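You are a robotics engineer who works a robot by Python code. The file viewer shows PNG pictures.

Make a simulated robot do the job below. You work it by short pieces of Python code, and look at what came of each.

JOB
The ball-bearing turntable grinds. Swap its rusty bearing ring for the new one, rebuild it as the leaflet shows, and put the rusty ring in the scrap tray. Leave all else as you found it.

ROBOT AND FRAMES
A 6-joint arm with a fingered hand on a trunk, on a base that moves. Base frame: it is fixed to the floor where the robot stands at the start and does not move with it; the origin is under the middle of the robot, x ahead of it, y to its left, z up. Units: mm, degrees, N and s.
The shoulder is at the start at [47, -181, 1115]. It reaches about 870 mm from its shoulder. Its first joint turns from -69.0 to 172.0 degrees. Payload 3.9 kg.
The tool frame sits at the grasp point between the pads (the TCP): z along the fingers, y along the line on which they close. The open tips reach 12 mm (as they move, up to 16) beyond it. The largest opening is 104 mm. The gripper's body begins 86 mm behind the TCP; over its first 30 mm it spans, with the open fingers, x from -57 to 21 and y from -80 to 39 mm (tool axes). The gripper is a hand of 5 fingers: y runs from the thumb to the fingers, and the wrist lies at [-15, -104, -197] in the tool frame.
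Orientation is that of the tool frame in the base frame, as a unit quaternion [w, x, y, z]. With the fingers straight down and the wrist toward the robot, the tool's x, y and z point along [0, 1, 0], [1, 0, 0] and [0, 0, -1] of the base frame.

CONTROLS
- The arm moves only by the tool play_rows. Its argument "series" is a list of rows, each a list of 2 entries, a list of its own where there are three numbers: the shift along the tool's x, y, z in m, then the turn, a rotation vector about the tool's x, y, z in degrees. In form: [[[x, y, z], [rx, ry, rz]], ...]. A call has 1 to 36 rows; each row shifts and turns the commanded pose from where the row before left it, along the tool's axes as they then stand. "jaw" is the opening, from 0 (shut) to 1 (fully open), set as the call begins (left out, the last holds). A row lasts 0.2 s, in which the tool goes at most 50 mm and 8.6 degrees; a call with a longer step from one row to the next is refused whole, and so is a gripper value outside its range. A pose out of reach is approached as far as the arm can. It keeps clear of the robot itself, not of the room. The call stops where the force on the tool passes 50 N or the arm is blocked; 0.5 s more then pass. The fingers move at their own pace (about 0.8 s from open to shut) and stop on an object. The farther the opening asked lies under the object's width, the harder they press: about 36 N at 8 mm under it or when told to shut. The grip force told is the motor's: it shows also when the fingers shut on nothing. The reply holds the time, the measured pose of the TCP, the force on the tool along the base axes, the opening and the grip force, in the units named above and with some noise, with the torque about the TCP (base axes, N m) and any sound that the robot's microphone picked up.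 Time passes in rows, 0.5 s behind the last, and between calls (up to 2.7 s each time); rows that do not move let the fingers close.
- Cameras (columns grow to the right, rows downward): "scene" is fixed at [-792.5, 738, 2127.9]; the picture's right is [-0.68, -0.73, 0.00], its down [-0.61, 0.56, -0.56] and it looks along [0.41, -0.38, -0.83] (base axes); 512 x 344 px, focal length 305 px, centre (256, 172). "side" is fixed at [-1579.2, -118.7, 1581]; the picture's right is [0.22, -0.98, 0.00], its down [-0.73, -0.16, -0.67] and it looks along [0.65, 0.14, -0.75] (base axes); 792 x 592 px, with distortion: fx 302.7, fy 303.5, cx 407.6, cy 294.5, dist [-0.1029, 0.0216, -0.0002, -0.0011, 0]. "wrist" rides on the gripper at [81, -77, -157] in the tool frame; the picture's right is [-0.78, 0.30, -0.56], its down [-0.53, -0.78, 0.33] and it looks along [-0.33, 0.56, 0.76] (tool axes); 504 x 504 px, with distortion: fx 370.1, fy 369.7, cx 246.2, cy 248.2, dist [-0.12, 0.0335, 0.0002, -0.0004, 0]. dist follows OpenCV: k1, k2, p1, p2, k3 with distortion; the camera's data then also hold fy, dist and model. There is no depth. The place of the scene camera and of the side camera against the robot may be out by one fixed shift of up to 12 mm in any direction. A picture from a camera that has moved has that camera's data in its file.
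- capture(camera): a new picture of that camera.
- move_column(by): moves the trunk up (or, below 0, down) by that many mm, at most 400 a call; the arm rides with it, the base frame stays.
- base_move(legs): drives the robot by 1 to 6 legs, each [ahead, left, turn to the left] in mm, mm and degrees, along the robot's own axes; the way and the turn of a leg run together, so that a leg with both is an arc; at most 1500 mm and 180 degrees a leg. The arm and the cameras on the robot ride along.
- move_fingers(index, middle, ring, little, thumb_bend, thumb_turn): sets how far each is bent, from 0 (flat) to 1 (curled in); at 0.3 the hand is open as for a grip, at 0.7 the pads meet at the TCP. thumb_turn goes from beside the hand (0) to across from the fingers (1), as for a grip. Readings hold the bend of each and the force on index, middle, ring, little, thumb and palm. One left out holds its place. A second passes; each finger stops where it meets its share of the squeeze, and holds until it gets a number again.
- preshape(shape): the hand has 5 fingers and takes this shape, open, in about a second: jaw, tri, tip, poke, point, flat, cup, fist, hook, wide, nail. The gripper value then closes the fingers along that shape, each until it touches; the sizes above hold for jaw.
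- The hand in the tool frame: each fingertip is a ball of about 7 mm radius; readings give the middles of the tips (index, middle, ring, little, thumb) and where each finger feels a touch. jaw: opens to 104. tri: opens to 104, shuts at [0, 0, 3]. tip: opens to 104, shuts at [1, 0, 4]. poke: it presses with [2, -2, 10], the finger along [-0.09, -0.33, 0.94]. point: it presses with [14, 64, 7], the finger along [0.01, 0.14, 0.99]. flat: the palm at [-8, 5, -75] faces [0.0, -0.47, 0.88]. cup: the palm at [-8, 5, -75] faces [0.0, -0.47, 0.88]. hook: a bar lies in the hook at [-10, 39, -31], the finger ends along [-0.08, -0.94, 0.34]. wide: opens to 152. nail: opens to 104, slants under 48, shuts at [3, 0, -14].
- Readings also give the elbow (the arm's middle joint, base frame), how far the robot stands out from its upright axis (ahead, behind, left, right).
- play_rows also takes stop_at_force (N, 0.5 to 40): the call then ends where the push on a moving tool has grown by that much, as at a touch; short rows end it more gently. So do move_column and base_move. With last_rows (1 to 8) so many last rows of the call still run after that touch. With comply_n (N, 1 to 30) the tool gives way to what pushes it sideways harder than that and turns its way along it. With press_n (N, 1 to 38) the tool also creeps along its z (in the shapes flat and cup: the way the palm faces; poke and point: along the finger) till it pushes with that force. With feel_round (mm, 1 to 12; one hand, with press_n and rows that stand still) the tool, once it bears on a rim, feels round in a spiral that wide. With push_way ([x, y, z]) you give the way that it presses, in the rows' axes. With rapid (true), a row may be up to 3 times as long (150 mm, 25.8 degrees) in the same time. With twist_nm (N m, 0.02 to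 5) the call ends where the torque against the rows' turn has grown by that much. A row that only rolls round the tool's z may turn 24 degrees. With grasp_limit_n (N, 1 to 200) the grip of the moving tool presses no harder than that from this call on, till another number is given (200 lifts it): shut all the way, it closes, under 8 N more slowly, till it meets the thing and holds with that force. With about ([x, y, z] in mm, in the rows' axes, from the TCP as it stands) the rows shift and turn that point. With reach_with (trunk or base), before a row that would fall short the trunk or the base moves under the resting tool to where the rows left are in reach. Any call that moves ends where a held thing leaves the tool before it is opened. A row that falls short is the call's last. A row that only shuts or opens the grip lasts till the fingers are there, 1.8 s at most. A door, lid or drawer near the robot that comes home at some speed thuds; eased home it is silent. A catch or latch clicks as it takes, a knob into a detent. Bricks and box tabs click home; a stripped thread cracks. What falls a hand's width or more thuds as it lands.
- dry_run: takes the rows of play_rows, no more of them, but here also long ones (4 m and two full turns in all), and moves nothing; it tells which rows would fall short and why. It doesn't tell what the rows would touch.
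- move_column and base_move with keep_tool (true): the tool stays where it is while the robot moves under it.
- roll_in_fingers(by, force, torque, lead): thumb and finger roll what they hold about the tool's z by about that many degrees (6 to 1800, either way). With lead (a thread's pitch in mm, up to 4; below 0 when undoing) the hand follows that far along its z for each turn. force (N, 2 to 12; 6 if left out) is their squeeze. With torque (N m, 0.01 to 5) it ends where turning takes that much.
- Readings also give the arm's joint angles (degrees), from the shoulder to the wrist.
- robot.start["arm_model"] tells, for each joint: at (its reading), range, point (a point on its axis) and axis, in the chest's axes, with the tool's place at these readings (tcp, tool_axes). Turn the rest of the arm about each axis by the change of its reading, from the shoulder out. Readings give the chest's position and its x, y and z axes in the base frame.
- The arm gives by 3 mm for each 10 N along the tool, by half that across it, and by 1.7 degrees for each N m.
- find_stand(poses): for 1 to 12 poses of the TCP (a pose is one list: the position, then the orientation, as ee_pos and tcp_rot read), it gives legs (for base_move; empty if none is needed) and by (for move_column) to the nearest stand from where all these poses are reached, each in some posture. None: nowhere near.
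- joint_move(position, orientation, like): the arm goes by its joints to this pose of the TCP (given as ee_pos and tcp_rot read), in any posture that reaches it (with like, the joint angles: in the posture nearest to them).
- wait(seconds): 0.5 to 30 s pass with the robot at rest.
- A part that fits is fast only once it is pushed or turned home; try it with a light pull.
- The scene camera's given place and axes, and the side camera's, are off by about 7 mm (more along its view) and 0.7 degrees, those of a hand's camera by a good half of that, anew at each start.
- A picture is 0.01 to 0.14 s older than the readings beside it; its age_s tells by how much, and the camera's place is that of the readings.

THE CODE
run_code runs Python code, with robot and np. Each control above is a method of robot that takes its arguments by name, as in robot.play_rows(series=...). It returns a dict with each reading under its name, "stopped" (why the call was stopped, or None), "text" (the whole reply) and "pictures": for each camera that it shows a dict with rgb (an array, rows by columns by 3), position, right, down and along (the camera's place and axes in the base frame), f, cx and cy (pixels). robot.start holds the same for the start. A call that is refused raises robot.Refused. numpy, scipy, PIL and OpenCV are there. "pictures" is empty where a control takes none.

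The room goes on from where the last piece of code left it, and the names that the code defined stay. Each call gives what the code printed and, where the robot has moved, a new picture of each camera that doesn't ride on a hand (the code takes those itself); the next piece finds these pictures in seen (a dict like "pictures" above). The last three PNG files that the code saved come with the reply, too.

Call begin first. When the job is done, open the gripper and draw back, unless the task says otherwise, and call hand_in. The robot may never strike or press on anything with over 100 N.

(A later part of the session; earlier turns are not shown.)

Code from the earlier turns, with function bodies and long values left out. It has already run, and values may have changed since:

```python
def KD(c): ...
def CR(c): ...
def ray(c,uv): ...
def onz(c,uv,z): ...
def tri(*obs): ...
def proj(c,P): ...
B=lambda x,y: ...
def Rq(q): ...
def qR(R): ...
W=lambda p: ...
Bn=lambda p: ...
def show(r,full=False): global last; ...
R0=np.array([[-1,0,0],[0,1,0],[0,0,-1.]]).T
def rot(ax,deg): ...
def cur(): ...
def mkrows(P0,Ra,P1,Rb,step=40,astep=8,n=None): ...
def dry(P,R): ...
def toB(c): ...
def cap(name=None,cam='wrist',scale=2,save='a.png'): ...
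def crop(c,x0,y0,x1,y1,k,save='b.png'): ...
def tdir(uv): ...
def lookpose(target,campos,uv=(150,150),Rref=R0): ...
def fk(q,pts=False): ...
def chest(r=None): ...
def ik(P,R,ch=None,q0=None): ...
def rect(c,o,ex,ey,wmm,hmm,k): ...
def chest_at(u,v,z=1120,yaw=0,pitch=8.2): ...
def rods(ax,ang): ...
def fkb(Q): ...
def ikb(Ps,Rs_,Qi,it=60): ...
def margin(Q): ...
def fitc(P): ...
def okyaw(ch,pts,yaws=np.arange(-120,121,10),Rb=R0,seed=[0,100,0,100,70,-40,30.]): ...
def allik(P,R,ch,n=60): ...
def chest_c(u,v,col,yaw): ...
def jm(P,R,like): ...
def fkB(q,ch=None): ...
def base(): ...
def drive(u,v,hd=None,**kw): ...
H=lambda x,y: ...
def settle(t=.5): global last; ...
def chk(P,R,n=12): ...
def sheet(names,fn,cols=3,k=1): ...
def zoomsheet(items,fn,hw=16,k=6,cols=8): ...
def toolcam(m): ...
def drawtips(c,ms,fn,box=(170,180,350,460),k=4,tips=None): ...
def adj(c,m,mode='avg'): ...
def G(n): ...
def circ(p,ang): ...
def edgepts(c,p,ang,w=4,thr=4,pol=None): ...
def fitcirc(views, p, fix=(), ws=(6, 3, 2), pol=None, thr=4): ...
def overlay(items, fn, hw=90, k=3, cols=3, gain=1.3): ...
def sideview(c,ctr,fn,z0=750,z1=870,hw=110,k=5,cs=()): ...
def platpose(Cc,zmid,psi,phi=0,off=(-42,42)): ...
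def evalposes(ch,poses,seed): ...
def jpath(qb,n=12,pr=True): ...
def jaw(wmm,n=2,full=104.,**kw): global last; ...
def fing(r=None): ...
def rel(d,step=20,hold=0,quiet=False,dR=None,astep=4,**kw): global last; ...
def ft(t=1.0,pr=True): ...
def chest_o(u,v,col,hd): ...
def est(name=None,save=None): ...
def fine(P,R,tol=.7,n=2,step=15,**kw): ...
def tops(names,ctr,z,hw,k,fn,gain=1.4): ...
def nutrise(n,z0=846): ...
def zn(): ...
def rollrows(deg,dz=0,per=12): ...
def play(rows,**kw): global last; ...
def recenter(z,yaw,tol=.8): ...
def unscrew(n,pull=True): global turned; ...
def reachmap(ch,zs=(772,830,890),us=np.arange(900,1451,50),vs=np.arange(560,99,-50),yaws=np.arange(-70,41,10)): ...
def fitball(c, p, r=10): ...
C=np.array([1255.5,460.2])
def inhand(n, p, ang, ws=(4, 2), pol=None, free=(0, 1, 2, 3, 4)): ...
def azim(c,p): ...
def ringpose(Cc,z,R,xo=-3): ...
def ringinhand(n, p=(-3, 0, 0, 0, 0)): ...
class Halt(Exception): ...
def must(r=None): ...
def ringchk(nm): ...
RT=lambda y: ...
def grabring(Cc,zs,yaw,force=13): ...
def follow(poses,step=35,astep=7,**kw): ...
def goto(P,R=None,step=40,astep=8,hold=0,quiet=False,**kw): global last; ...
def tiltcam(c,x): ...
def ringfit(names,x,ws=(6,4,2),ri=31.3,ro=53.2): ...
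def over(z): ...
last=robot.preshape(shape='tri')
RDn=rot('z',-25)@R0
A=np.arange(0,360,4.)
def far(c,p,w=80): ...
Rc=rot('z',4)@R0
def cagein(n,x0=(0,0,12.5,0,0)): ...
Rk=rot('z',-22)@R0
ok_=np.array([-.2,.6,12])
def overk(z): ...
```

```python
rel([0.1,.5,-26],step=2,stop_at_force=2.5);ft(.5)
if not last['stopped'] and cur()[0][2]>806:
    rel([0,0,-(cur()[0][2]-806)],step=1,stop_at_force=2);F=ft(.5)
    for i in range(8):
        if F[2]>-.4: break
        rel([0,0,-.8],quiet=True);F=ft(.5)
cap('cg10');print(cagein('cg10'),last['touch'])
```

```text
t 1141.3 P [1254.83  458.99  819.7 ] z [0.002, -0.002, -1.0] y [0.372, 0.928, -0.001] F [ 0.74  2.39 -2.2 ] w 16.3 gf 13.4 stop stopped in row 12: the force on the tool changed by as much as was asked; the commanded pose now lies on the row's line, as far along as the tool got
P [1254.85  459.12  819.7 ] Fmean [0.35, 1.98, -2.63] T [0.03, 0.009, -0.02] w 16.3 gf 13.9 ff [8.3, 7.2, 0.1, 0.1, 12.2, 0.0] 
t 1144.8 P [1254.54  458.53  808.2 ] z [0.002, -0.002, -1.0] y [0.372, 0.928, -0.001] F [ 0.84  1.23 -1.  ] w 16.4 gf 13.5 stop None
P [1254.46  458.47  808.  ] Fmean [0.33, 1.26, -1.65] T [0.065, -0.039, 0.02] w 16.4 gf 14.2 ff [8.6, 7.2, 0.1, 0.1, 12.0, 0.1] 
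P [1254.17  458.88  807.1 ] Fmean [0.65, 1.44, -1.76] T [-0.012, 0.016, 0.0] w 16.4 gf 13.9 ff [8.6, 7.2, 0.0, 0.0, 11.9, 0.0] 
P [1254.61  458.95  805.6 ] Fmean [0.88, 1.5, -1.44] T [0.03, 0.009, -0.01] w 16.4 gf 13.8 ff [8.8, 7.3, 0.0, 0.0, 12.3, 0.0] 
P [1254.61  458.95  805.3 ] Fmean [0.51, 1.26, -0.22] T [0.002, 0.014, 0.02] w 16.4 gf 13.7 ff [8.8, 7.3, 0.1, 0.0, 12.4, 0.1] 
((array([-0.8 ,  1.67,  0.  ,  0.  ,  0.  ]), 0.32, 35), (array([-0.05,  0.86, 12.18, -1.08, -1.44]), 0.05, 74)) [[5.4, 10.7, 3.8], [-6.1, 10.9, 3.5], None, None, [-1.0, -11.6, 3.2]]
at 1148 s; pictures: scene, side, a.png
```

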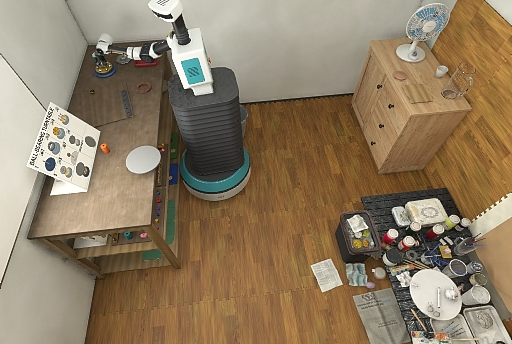

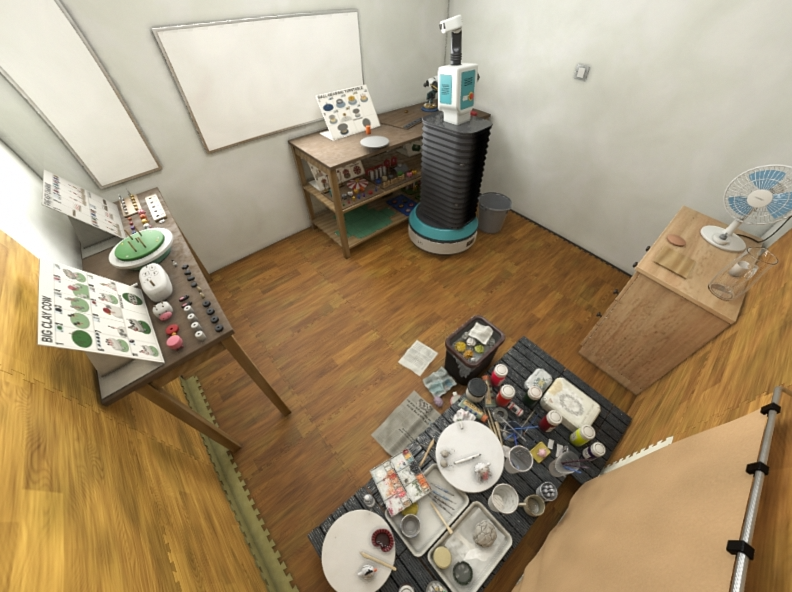

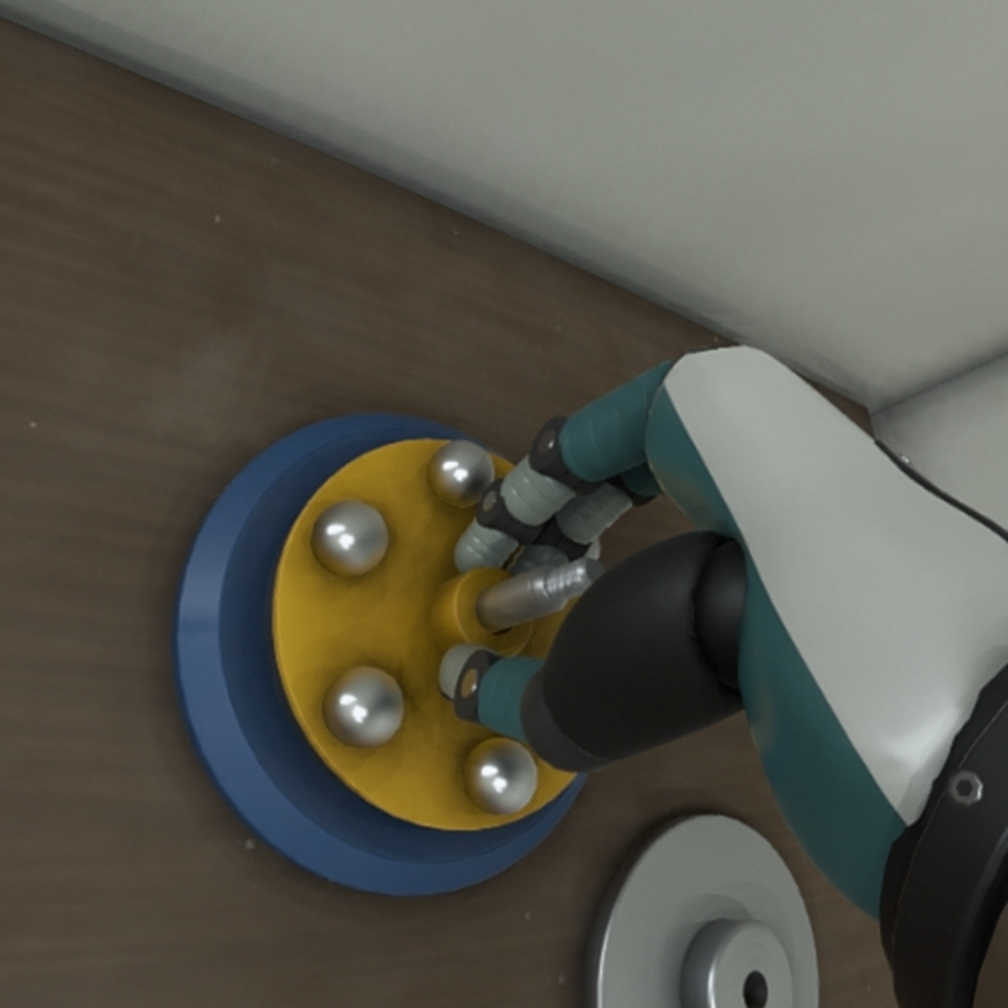

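```python
rel([.4,1.0,-.7],quiet=True);ft(.5)
jaw(31,5);ft(.5);fing()
goto([*C,825],Rk,step=4,quiet=True,stop_at_force=3);must()
goto([*C,875],Rk,step=10,quiet=True);must();settle();cap('cg11',save='b.png')
Rq40=rot('z',-40)@R0
jaw(62,2)
goto([1320,400,872],Rq40,step=20,quiet=True);must();settle();cap('cg12',save='a.png')
vs=[G('cg11'),G('cg12')]
print('plate',fitcirc([(c,far(c,C,110)) for c in vs],[*C,792.3,55.1],pol=(-1,-1,1),fix=(3,)))
```

```text
P [1256.7   460.83  804.8 ] Fmean [-0.03, 0.23, -0.01] T [0.0, 0.0, 0.02] w 16.3 gf 14.4 ff [8.7, 6.7, 0.0, 0.0, 13.2, 0.0] 
P [1254.54  460.75  803.4 ] Fmean [-0.18, 0.19, -0.04] T [-0.018, -0.026, 0.02] w 31.0 gf 0.0 ff [0.2, 0.0, 0.1, 0.0, 0.0, 0.0] 
w 31.0 gf 0.0 ff [0.2, 0.0, 0.1, 0.0, 0.0, 0.0] tips [[7.5, 21.6, 4.9], [-9.3, 23.1, 4.1], [-25.5, -7.3, -54.7], [-35.6, -7.7, -62.3], [-0.4, -24.0, 2.8]] {}
plate (array([1257.16,  460.21,  792.07,   55.1 ]), 0.26, 119)
at 1158 s; pictures: scene, side, b.png, a.png
```

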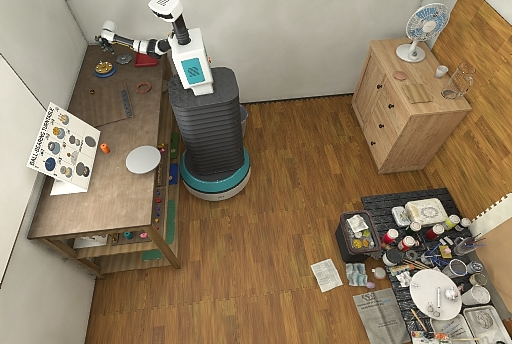

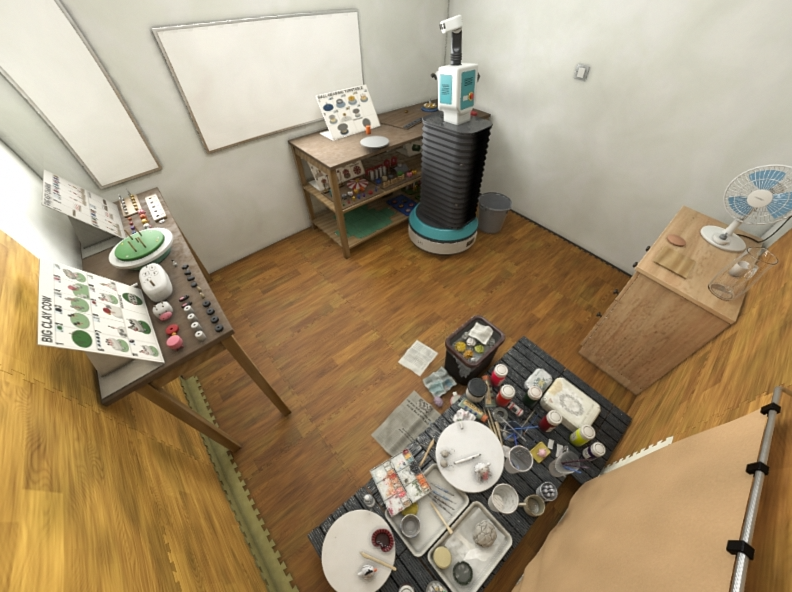

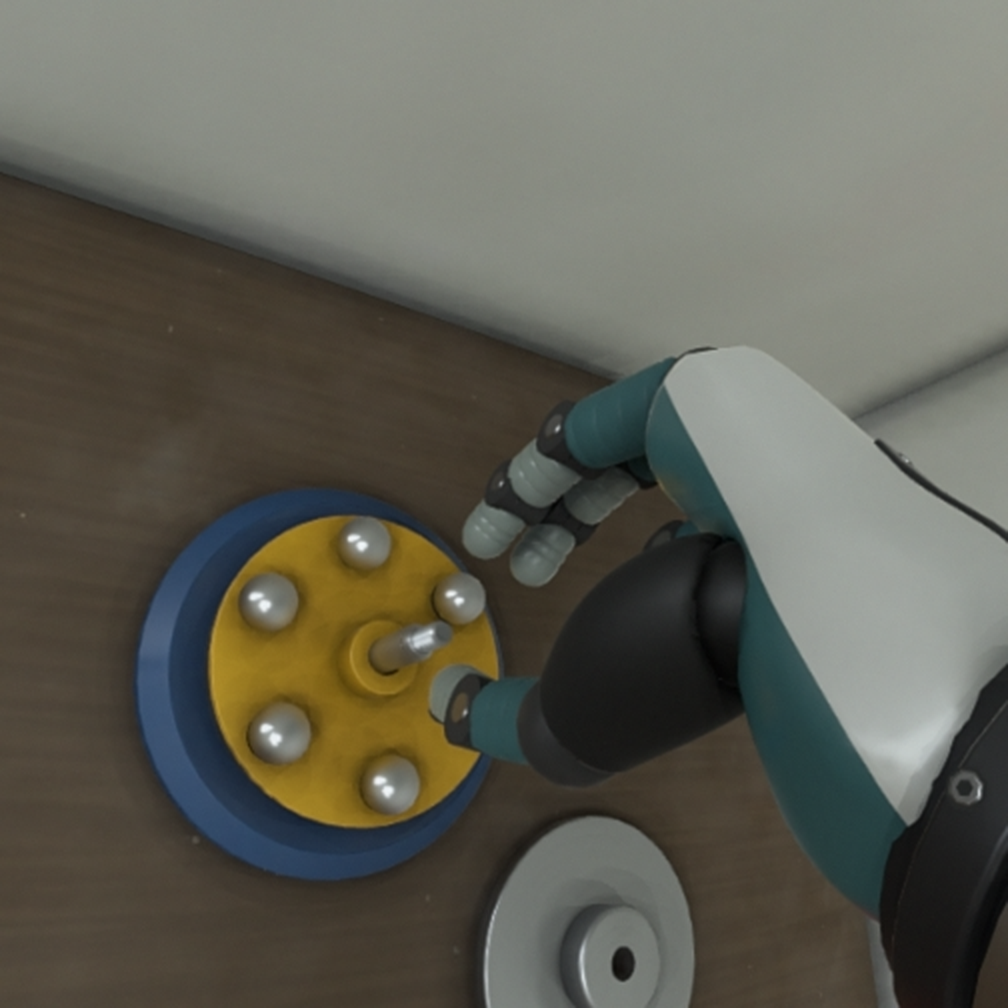

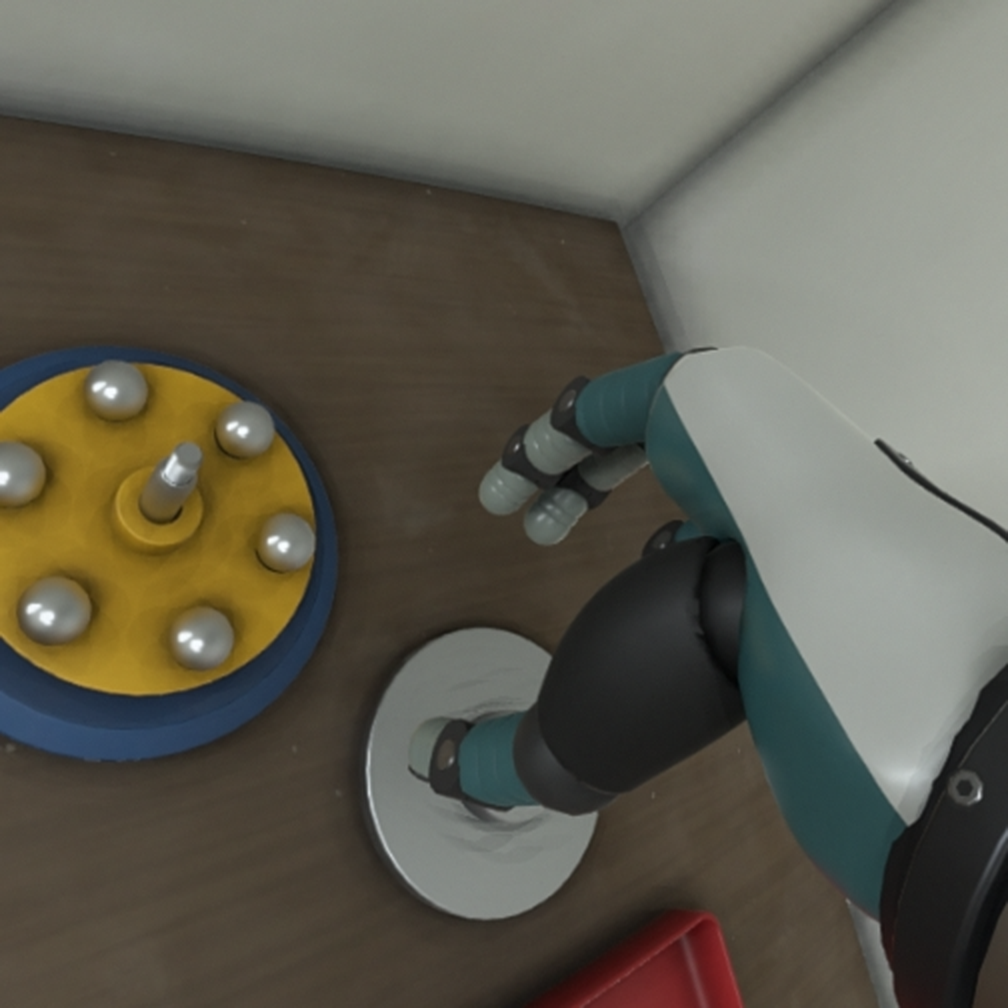

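```python
sheet(['leaf1','leaf2','leaf3','leaf4'],'c.png',cols=2,k=1.6)
goto([1385,345,830],Rq40,step=15,quiet=True);must();settle();cap('ra1',save='a.png')
vs=[G(n) for n in ['ra1','cg11','r111','cg9']]
p0=[1374,345]
print('bore',fitcirc([(c,A) for c in vs],[*p0,784,6.3],ws=(5,3,2),pol=(1,1,1)))
print('rim',fitcirc([(c,far(c,p0,100)) for c in vs],[*p0,769.5,57.1],pol=(-1,-1,-1),fix=(3,)))
print('rim1',fitcirc([(c,far(c,p0,100)) for c in vs[:1]],[*p0,769.5,57.1],pol=(-1,-1,-1),fix=(2,3,)))
```

```text
bore (array([1376.2 ,  346.38,  782.2 ,    6.41]), 0.32, 355)
rim (array([1375.5 ,  346.38,  768.48,   57.1 ]), 0.25, 153)
rim1 (array([1374.78,  345.95,  769.5 ,   57.1 ]), 0.07, 56)
at 1160 s; pictures: scene, side, c.png, a.png
```

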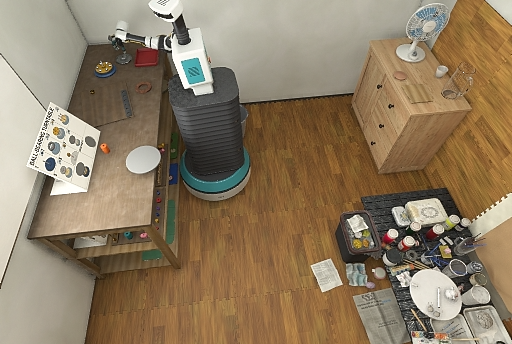

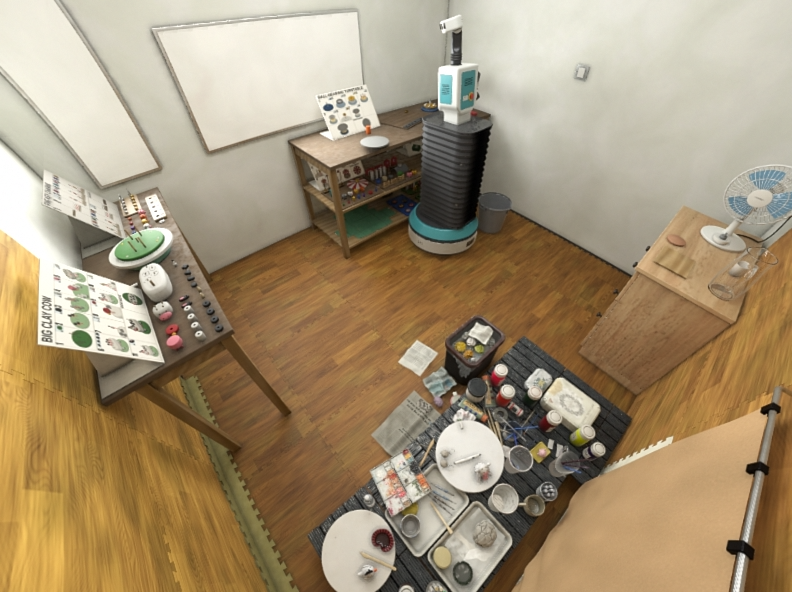

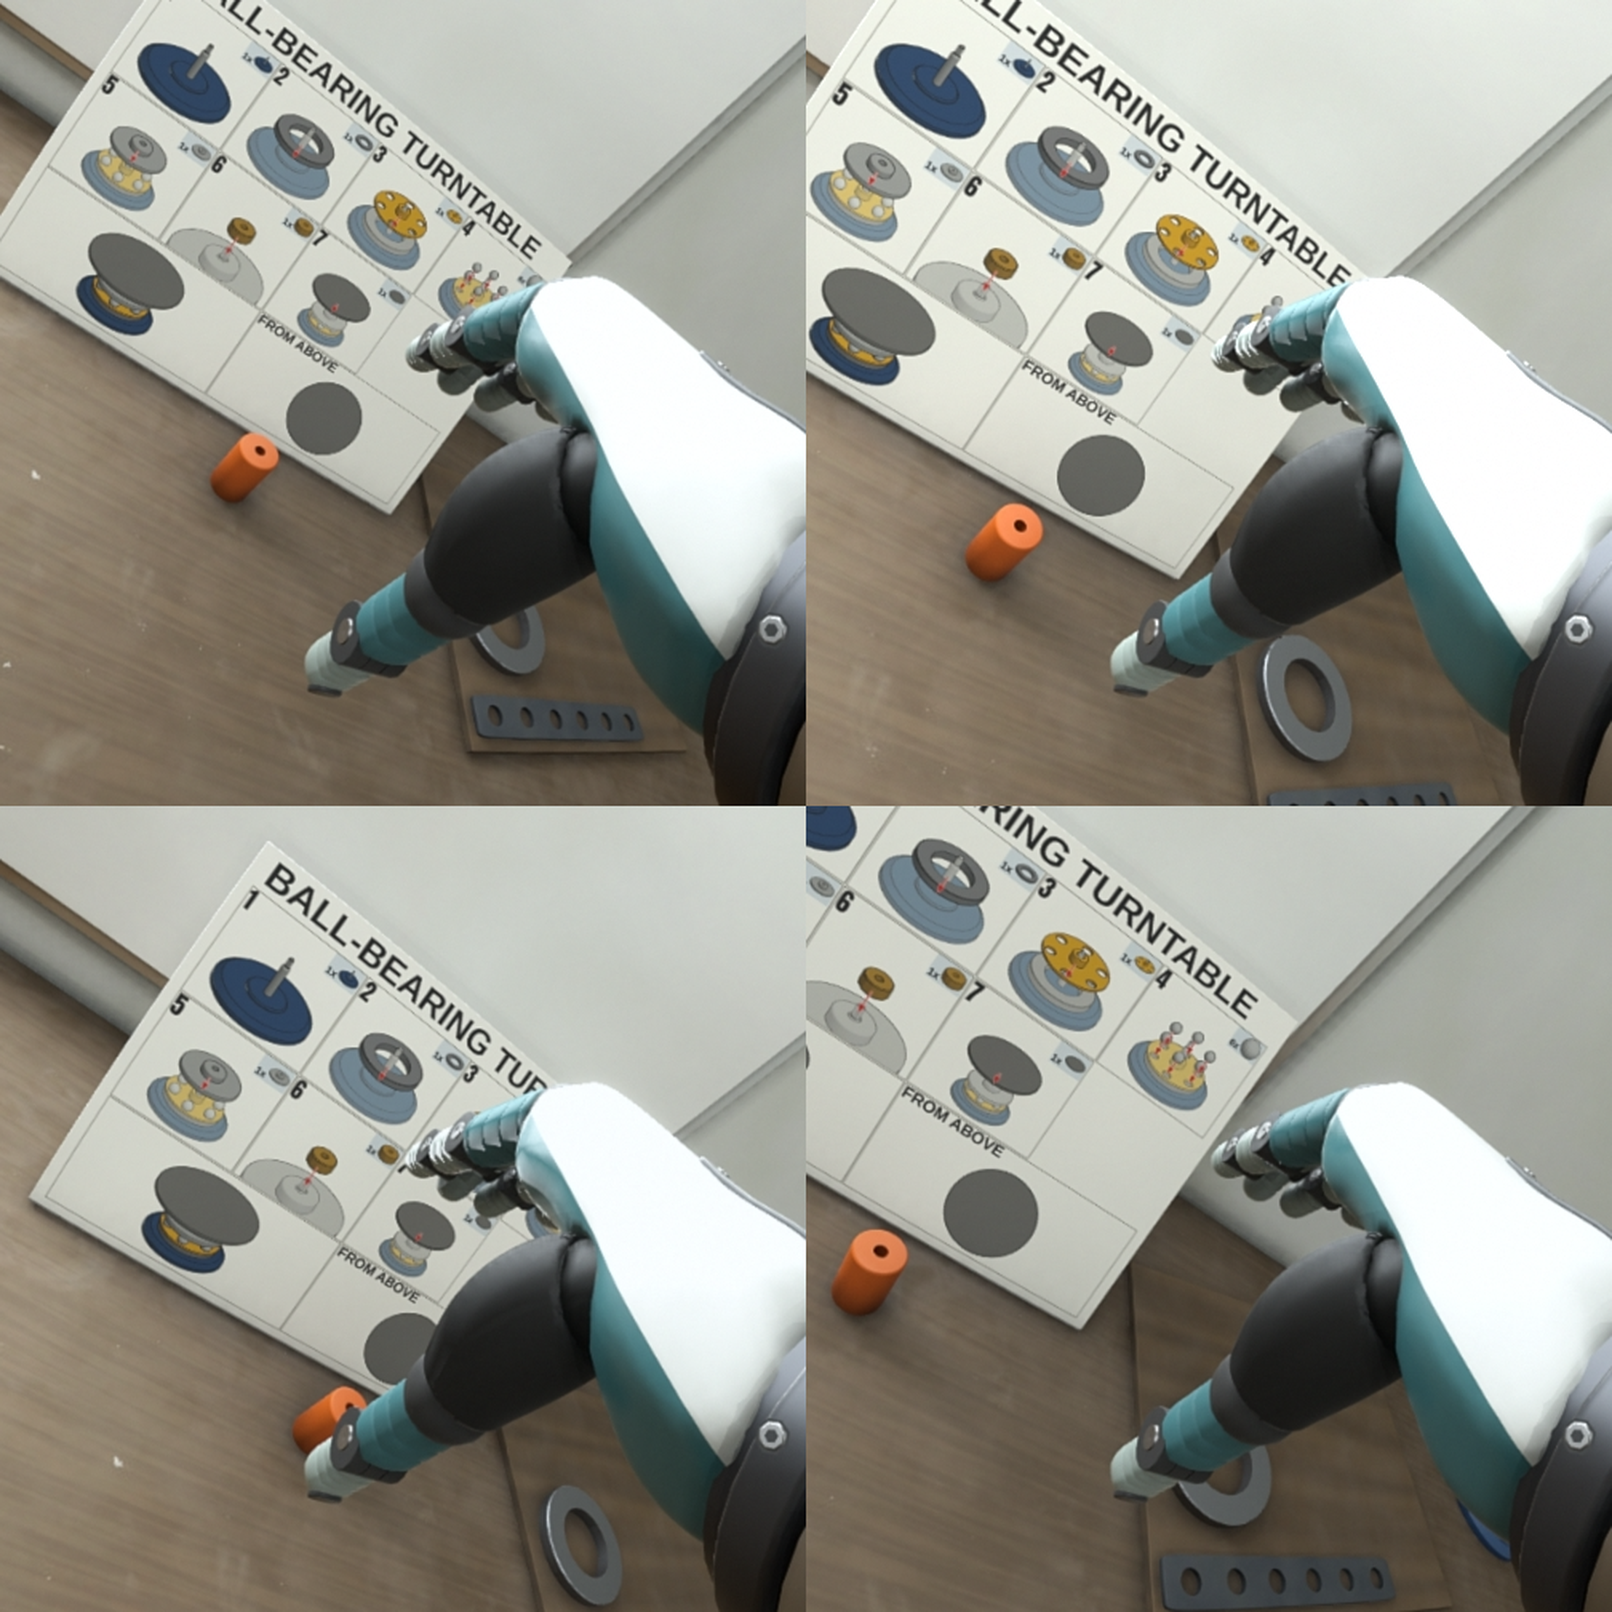

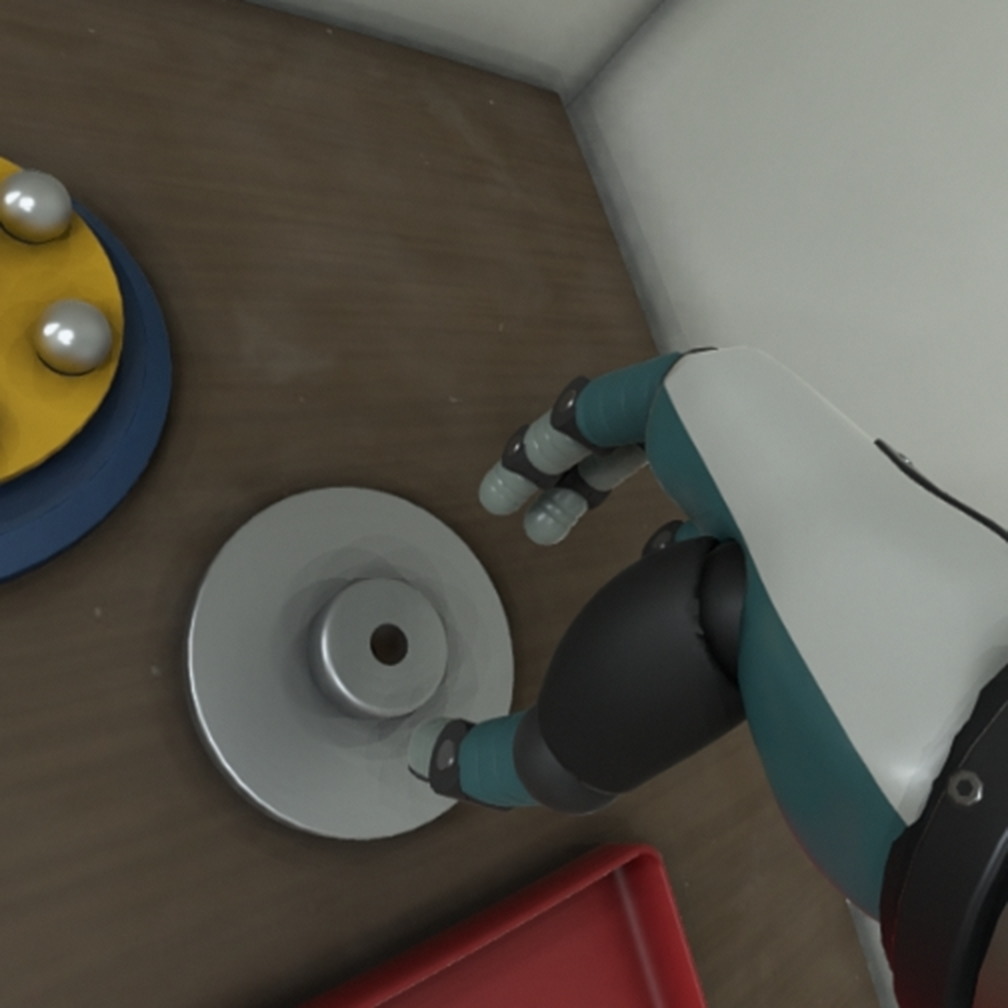

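```python
Cr=np.array([1375.0,346.0])
def racein(n,x0=(0,0,13,0,0)):
    b=inhand(n,[x0[0],x0[1],x0[2]-14.5,0,0,6.4],np.arange(0,360,6.),ws=(5,3,2),pol=(1,1,1),free=(0,1))
    p=inhand(n,[*x0,57.1],np.r_[np.arange(-125,-105,2.),np.arange(-75,62,2.)],ws=(6,3,2),pol=(-1,-1,-1))
    return b[:3],p[:3]
fine([*Cr,800],Rq40,n=1);must()
fine([*Cr,782.3],Rq40,step=3,stop_at_force=2,n=2);fing();cap('ra2',save='b.png');print(racein('ra2'))
jaw(0,6,grasp_limit_n=16);ft(.5);fing();cap('ra3',save=None);print(racein('ra3'))
rel([0,0,10],step=2,quiet=True);must();ft(.5);fing();cap('ra4');print(racein('ra4'))
```

```text
fine: err [ 0.47  0.2  -0.27] [ 0.07  0.15 -0.2 ]
fine: err [ 0.39 -0.18 -0.73] [-0.04  0.18 -0.22]
w 62.8 gf 0.0 ff [0.0, 0.1, 0.0, 0.0, 0.0, 0.0] tips [[8.2, 38.3, 4.2], [-9.5, 38.4, 4.8], [-25.5, -7.3, -54.7], [-35.6, -7.7, -62.3], [-0.4, -38.7, 3.0]] {}
((array([ 0.02,  0.05, -1.5 ,  0.  ,  0.  ]), 0.03, 60), (array([-0.08,  0.21, 12.87,  0.64, -0.75]), 0.12, 79))
P [1374.77  345.82  782.  ] Fmean [0.35, -0.64, -0.06] T [-0.007, -0.042, 0.0] w 35.2 gf 15.8 ff [7.7, 7.5, 0.0, 0.0, 15.5, 0.0] 
w 35.2 gf 15.8 ff [7.7, 7.5, 0.0, 0.0, 15.5, 0.0] tips [[9.1, 24.1, 4.2], [-8.8, 22.8, 3.8], [-25.1, -5.7, -66.2], [-36.8, -6.1, -70.0], [0.4, -26.1, 3.6]] {'touch': [[6.5, 20.2, 3.9], [-7.6, 19.6, 4.2], None, None, [-0.6, -22.3, 3.7]]}
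((array([ 0.26,  0.37, -1.5 ,  0.  ,  0.  ]), 0.04, 60), (array([ 0.23,  0.5 , 12.91,  0.75, -0.63]), 0.12, 79))
P [1376.01  348.2   792.7 ] Fmean [-0.11, 0.03, -3.54] T [-0.027, -0.032, 0.02] w 34.8 gf 15.6 ff [7.7, 7.0, 0.0, 0.1, 15.2, 0.0] 
w 34.8 gf 15.6 ff [7.7, 7.0, 0.0, 0.1, 15.2, 0.0] tips [[9.1, 24.1, 4.2], [-8.8, 22.8, 3.8], [-25.1, -5.7, -66.2], [-36.8, -6.1, -70.0], [0.4, -26.1, 3.6]] {'touch': [[8.3, 19.7, 4.6], [-7.4, 19.0, 3.9], None, None, [-0.3, -22.2, 3.2]]}
((array([ 0.42,  0.34, -1.5 ,  0.  ,  0.  ]), 0.04, 60), (array([ 0.48,  0.43, 12.97,  1.13,  0.09]), 0.13, 79))
at 1172 s; pictures: scene, side, b.png, a.png
```

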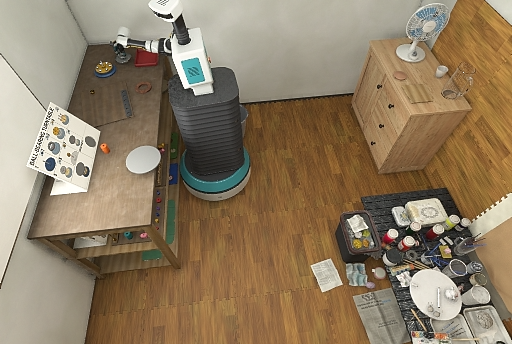

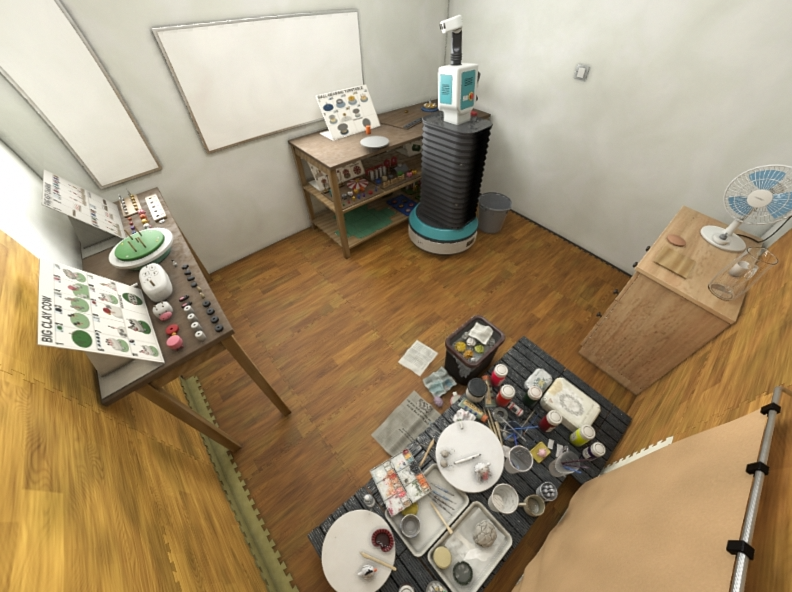

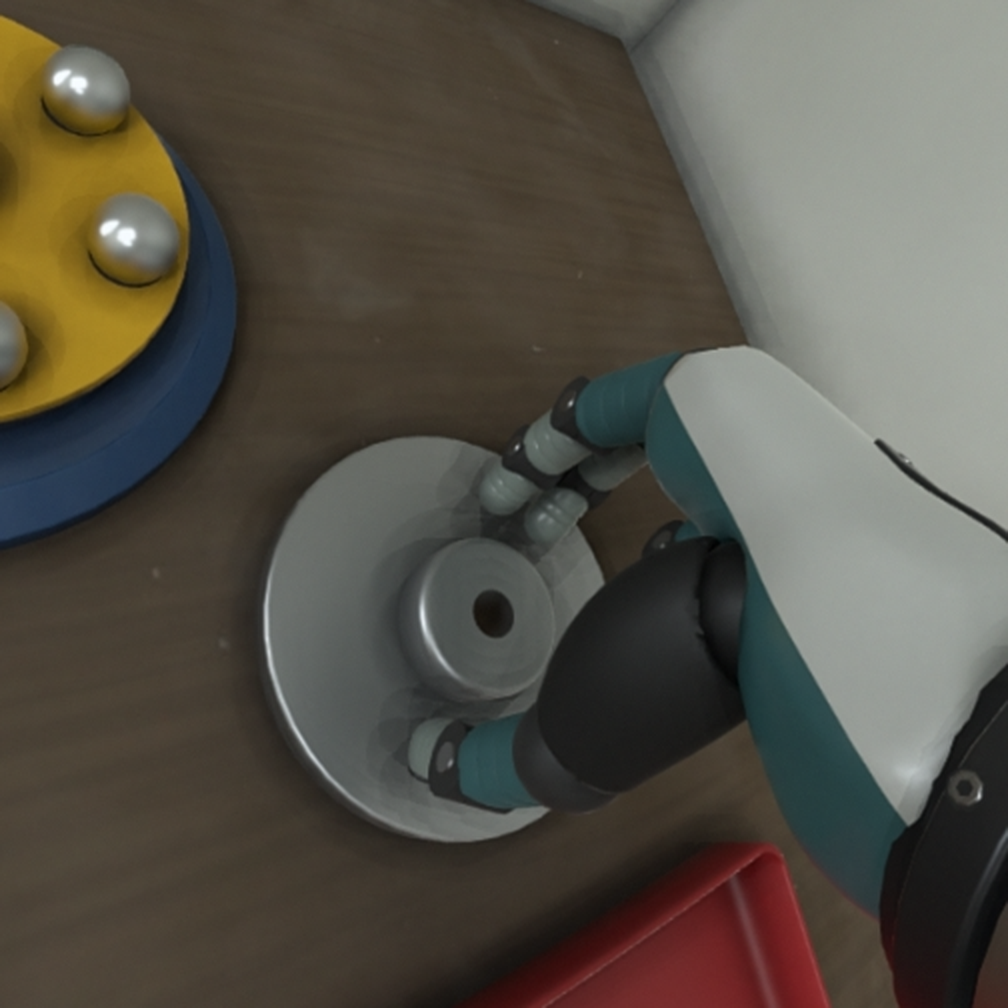

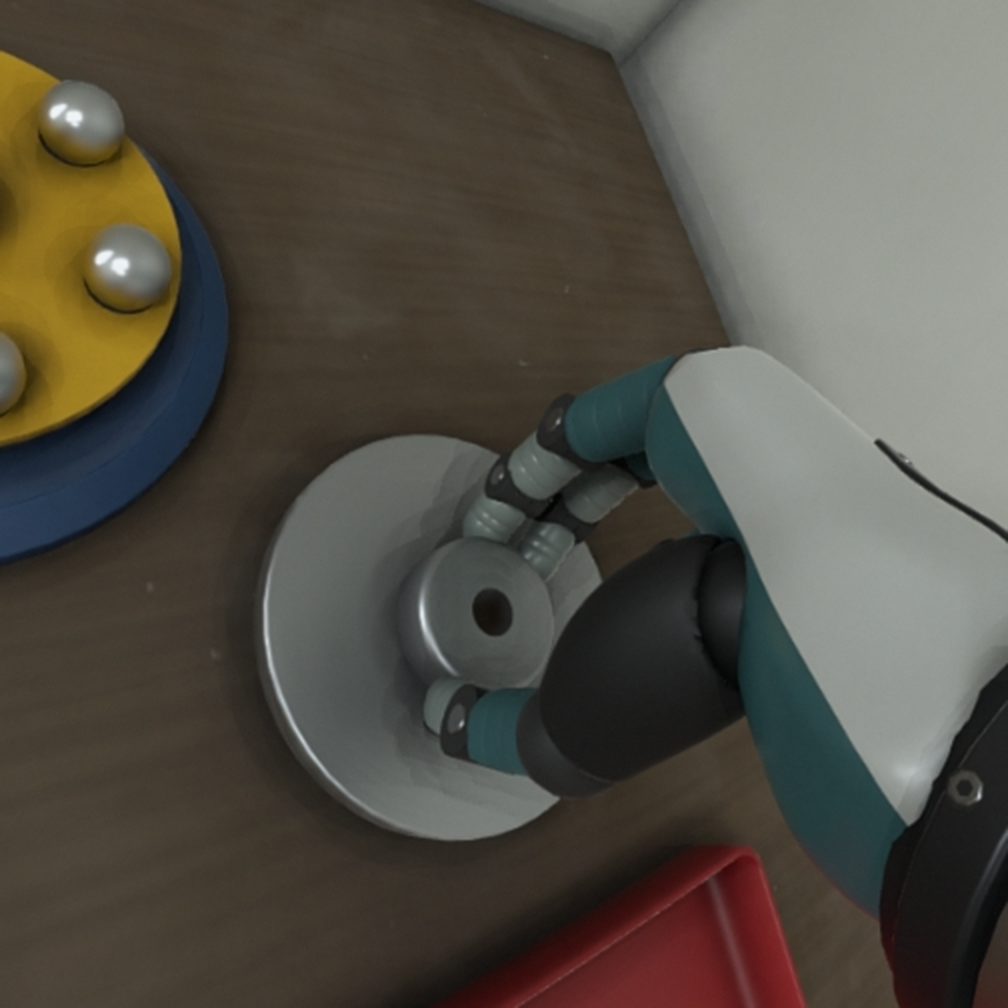

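```python
C2=np.array([1255.8,460.7]);Rq_=rot('z',-30)@R0;oq=np.array([.5,.3,13])
def overq(z): return np.array([*C2,z])-np.r_[(Rq_@oq)[:2],0]
goto([1375,346,886],Rq40,step=12,quiet=True);must()
goto(overq(886),Rq_,step=14,astep=2,quiet=True);must();settle();cap('ra5',save=None);print(racein('ra5'),last['touch'])
fine(overq(874),Rq_,step=4,n=2,stop_at_force=2);must()
fine(overq(859),Rq_,step=2,n=2,stop_at_force=2);ft(.5);cap('ra6');print(racein('ra6'),last['touch'])
```

```text
((array([ 0.53,  0.19, -1.5 ,  0.  ,  0.  ]), 0.06, 60), (array([ 0.56,  0.4 , 13.14,  1.27,  0.28]), 0.12, 76)) [[6.7, 20.0, 4.2], [-7.0, 19.0, 4.3], None, None, [1.7, -22.2, 3.3]]
fine: err [0.99 0.71 0.04] [-0.07 -0.36 -0.03]
fine: err [ 0.09  0.23 -0.25] [-0.27 -0.23 -0.03]
P [1256.73  460.11  859.2 ] Fmean [-0.22, -0.16, -3.54] T [0.022, 0.004, 0.03] w 35.1 gf 15.3 ff [7.7, 8.7, 0.0, 0.0, 15.8, 0.0] 
((array([ 0.75,  0.01, -1.5 ,  0.  ,  0.  ]), 0.04, 60), (array([ 0.63,  0.24, 13.05,  1.15, -0.48]), 0.12, 76)) [[6.7, 19.8, 3.7], [-6.7, 19.3, 3.8], None, None, [1.5, -23.0, 2.8]]
at 1186 s; pictures: scene, side, a.png
```

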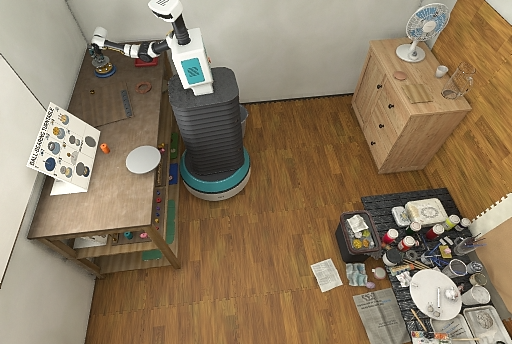

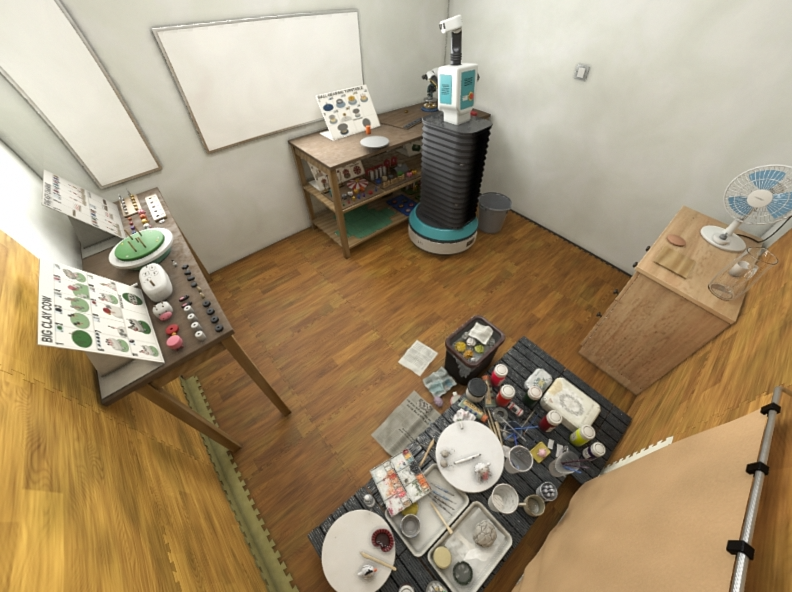

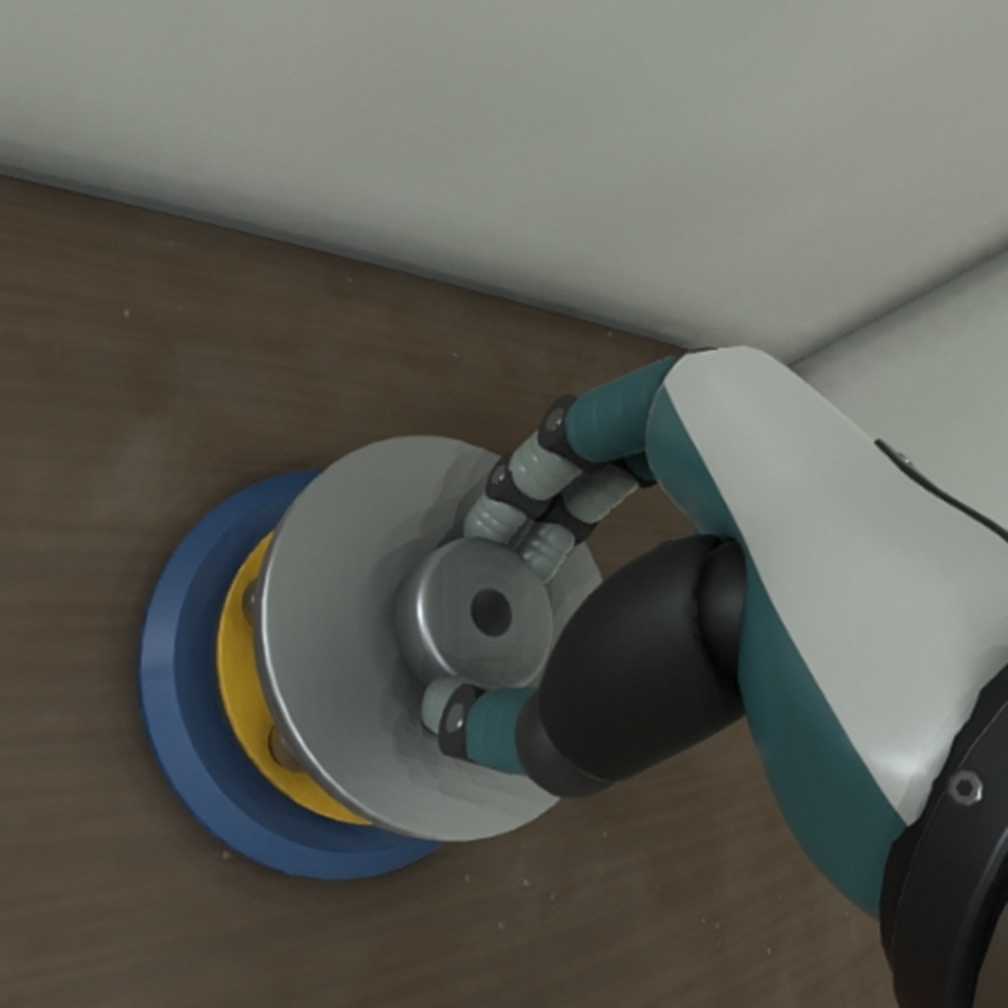

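```python
def lower(zend,W,dz=3,k=.25,thr=2.5):
    F=ft(.5,False)
    while cur()[0][2]>zend+.5:
        d=min(dz,cur()[0][2]-zend);s=np.where(np.abs(F[:2])>.6,np.clip(F[:2]*k,-.7,.7),0)
        rel([*s,-d],step=1,stop_at_force=thr,quiet=True);st=last['stopped'];F=ft(.5)
        if F[2]>-W*.15: return F
    return F
F=lower(833,3.5,dz=5)
if F[2]<-.6: F=lower(827,3.5,dz=1)
cap('ra7');print(racein('ra7'),last['touch'])
```

```text
P [1255.92  460.89  853.9 ] Fmean [0.76, 0.22, -3.19] T [0.01, 0.02, 0.0] w 34.7 gf 15.7 ff [7.9, 8.8, 0.0, 0.0, 15.6, 0.0] 
P [1255.73  460.13  850.2 ] Fmean [0.74, 0.38, -3.41] T [-0.013, -0.034, 0.0] w 34.7 gf 16.2 ff [8.0, 9.0, 0.0, 0.1, 15.4, 0.0] 
P [1255.59  461.51  843.7 ] Fmean [0.57, -0.11, -3.24] T [0.006, -0.008, 0.03] w 34.7 gf 16.1 ff [7.8, 8.8, 0.0, 0.1, 15.5, 0.0] 
P [1256.47  460.3   838.6 ] Fmean [1.14, 0.69, -3.45] T [-0.022, -0.004, 0.02] w 35.0 gf 16.1 ff [8.4, 8.4, 0.0, 0.0, 14.6, 0.0] 
P [1255.38  460.62  834.7 ] Fmean [0.68, 0.17, -3.67] T [0.008, 0.006, 0.0] w 35.0 gf 15.9 ff [8.1, 7.9, 0.0, 0.0, 15.1, 0.1] 
P [1255.65  459.21  834.4 ] Fmean [0.68, -0.02, -3.57] T [0.021, -0.046, -0.02] w 34.3 gf 16.0 ff [8.4, 8.5, 0.0, 0.1, 14.8, 0.0] 
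P [1255.86  460.97  831.8 ] Fmean [1.22, 0.46, -2.76] T [0.037, -0.035, 0.0] w 34.3 gf 16.3 ff [8.3, 8.5, 0.0, 0.0, 14.6, 0.0] 
P [1255.8   460.55  830.9 ] Fmean [-0.32, -0.07, -0.74] T [0.068, -0.025, 0.01] w 34.3 gf 15.6 ff [8.3, 8.4, 0.0, 0.0, 15.5, 0.0] 
P [1256.63  459.91  830.7 ] Fmean [-0.23, 0.34, 0.39] T [0.072, 0.003, 0.0] w 34.3 gf 16.0 ff [8.3, 8.5, 0.0, 0.0, 15.4, 0.1] 
((array([ 1.1 , -0.11, -1.5 ,  0.  ,  0.  ]), 0.36, 49), (array([ 0.75,  0.37, 13.43,  0.95, -0.08]), 0.12, 75)) [[6.2, 20.2, 3.7], [-7.0, 18.8, 4.0], None, None, [1.0, -21.8, 2.8]]
at 1202 s; pictures: scene, side, a.png
```

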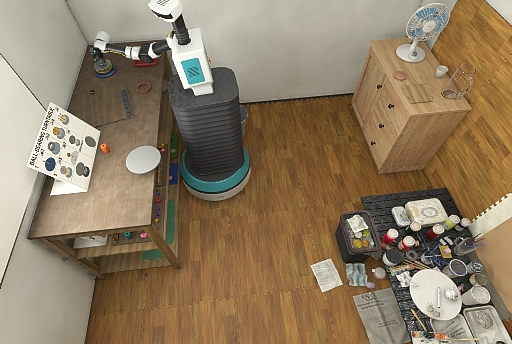

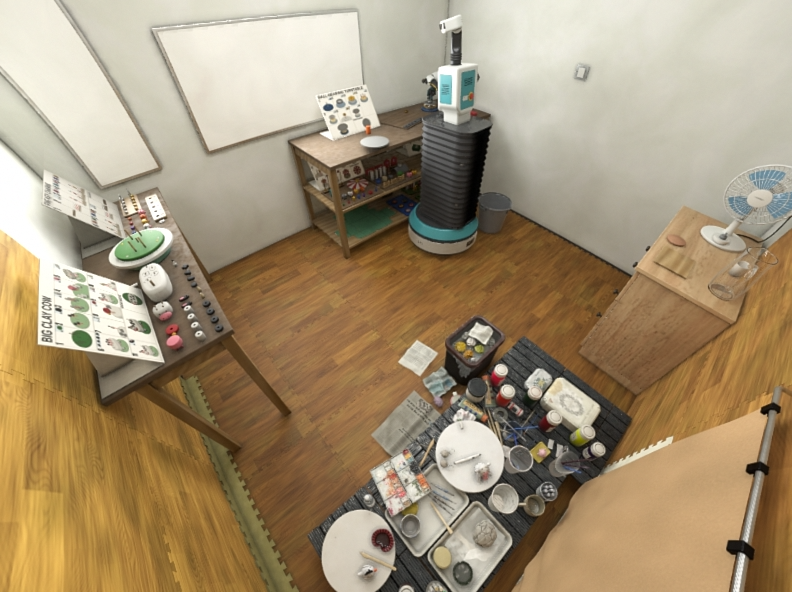

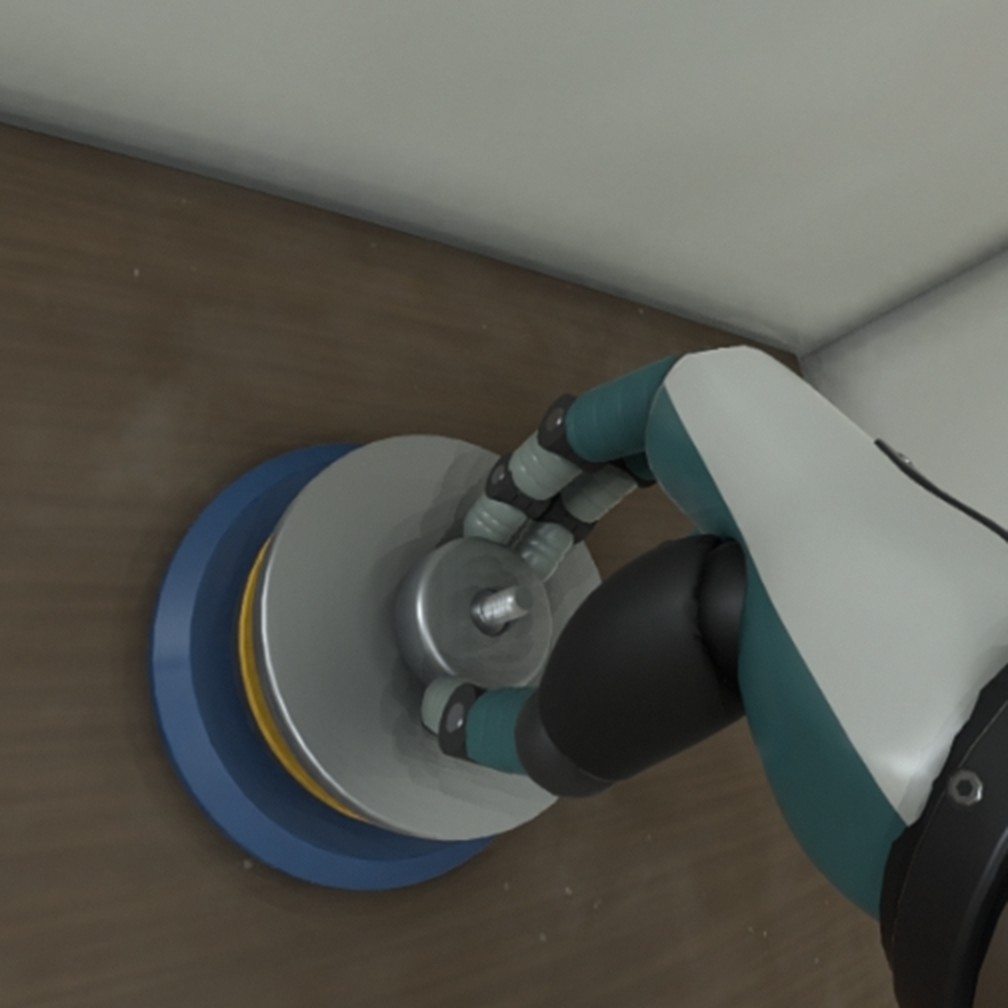

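```python
jaw(56,5);ft(.5)
goto([*C2,845],Rq_,step=4,quiet=True,stop_at_force=3);must()
goto([*C2,878],Rq_,step=10,quiet=True);must();settle();cap('ra8',save='b.png')
c=G('ra8');print('race',fitcirc([(c,far(c,C,110))],[*C,817.3,57.1],pol=(-1,-1,-1),fix=(3,)))
jaw(42,2)
goto([1060,490,875],RDn,step=25,quiet=True);must();settle();cap('nu0',save=None)
goto([1040,495,820],RDn,step=15,quiet=True);must();settle();cap('nu1',save='a.png')
```

```text
P [1256.25  460.26  830.4 ] Fmean [0.33, 0.13, -0.06] T [-0.028, 0.004, 0.04] w 56.8 gf 0.1 ff [0.1, 0.1, 0.0, 0.0, 0.0, 0.0] 
race (array([1255.06,  461.14,  817.86,   57.1 ]), 0.06, 64)
at 1213 s; pictures: scene, side, b.png, a.png
```

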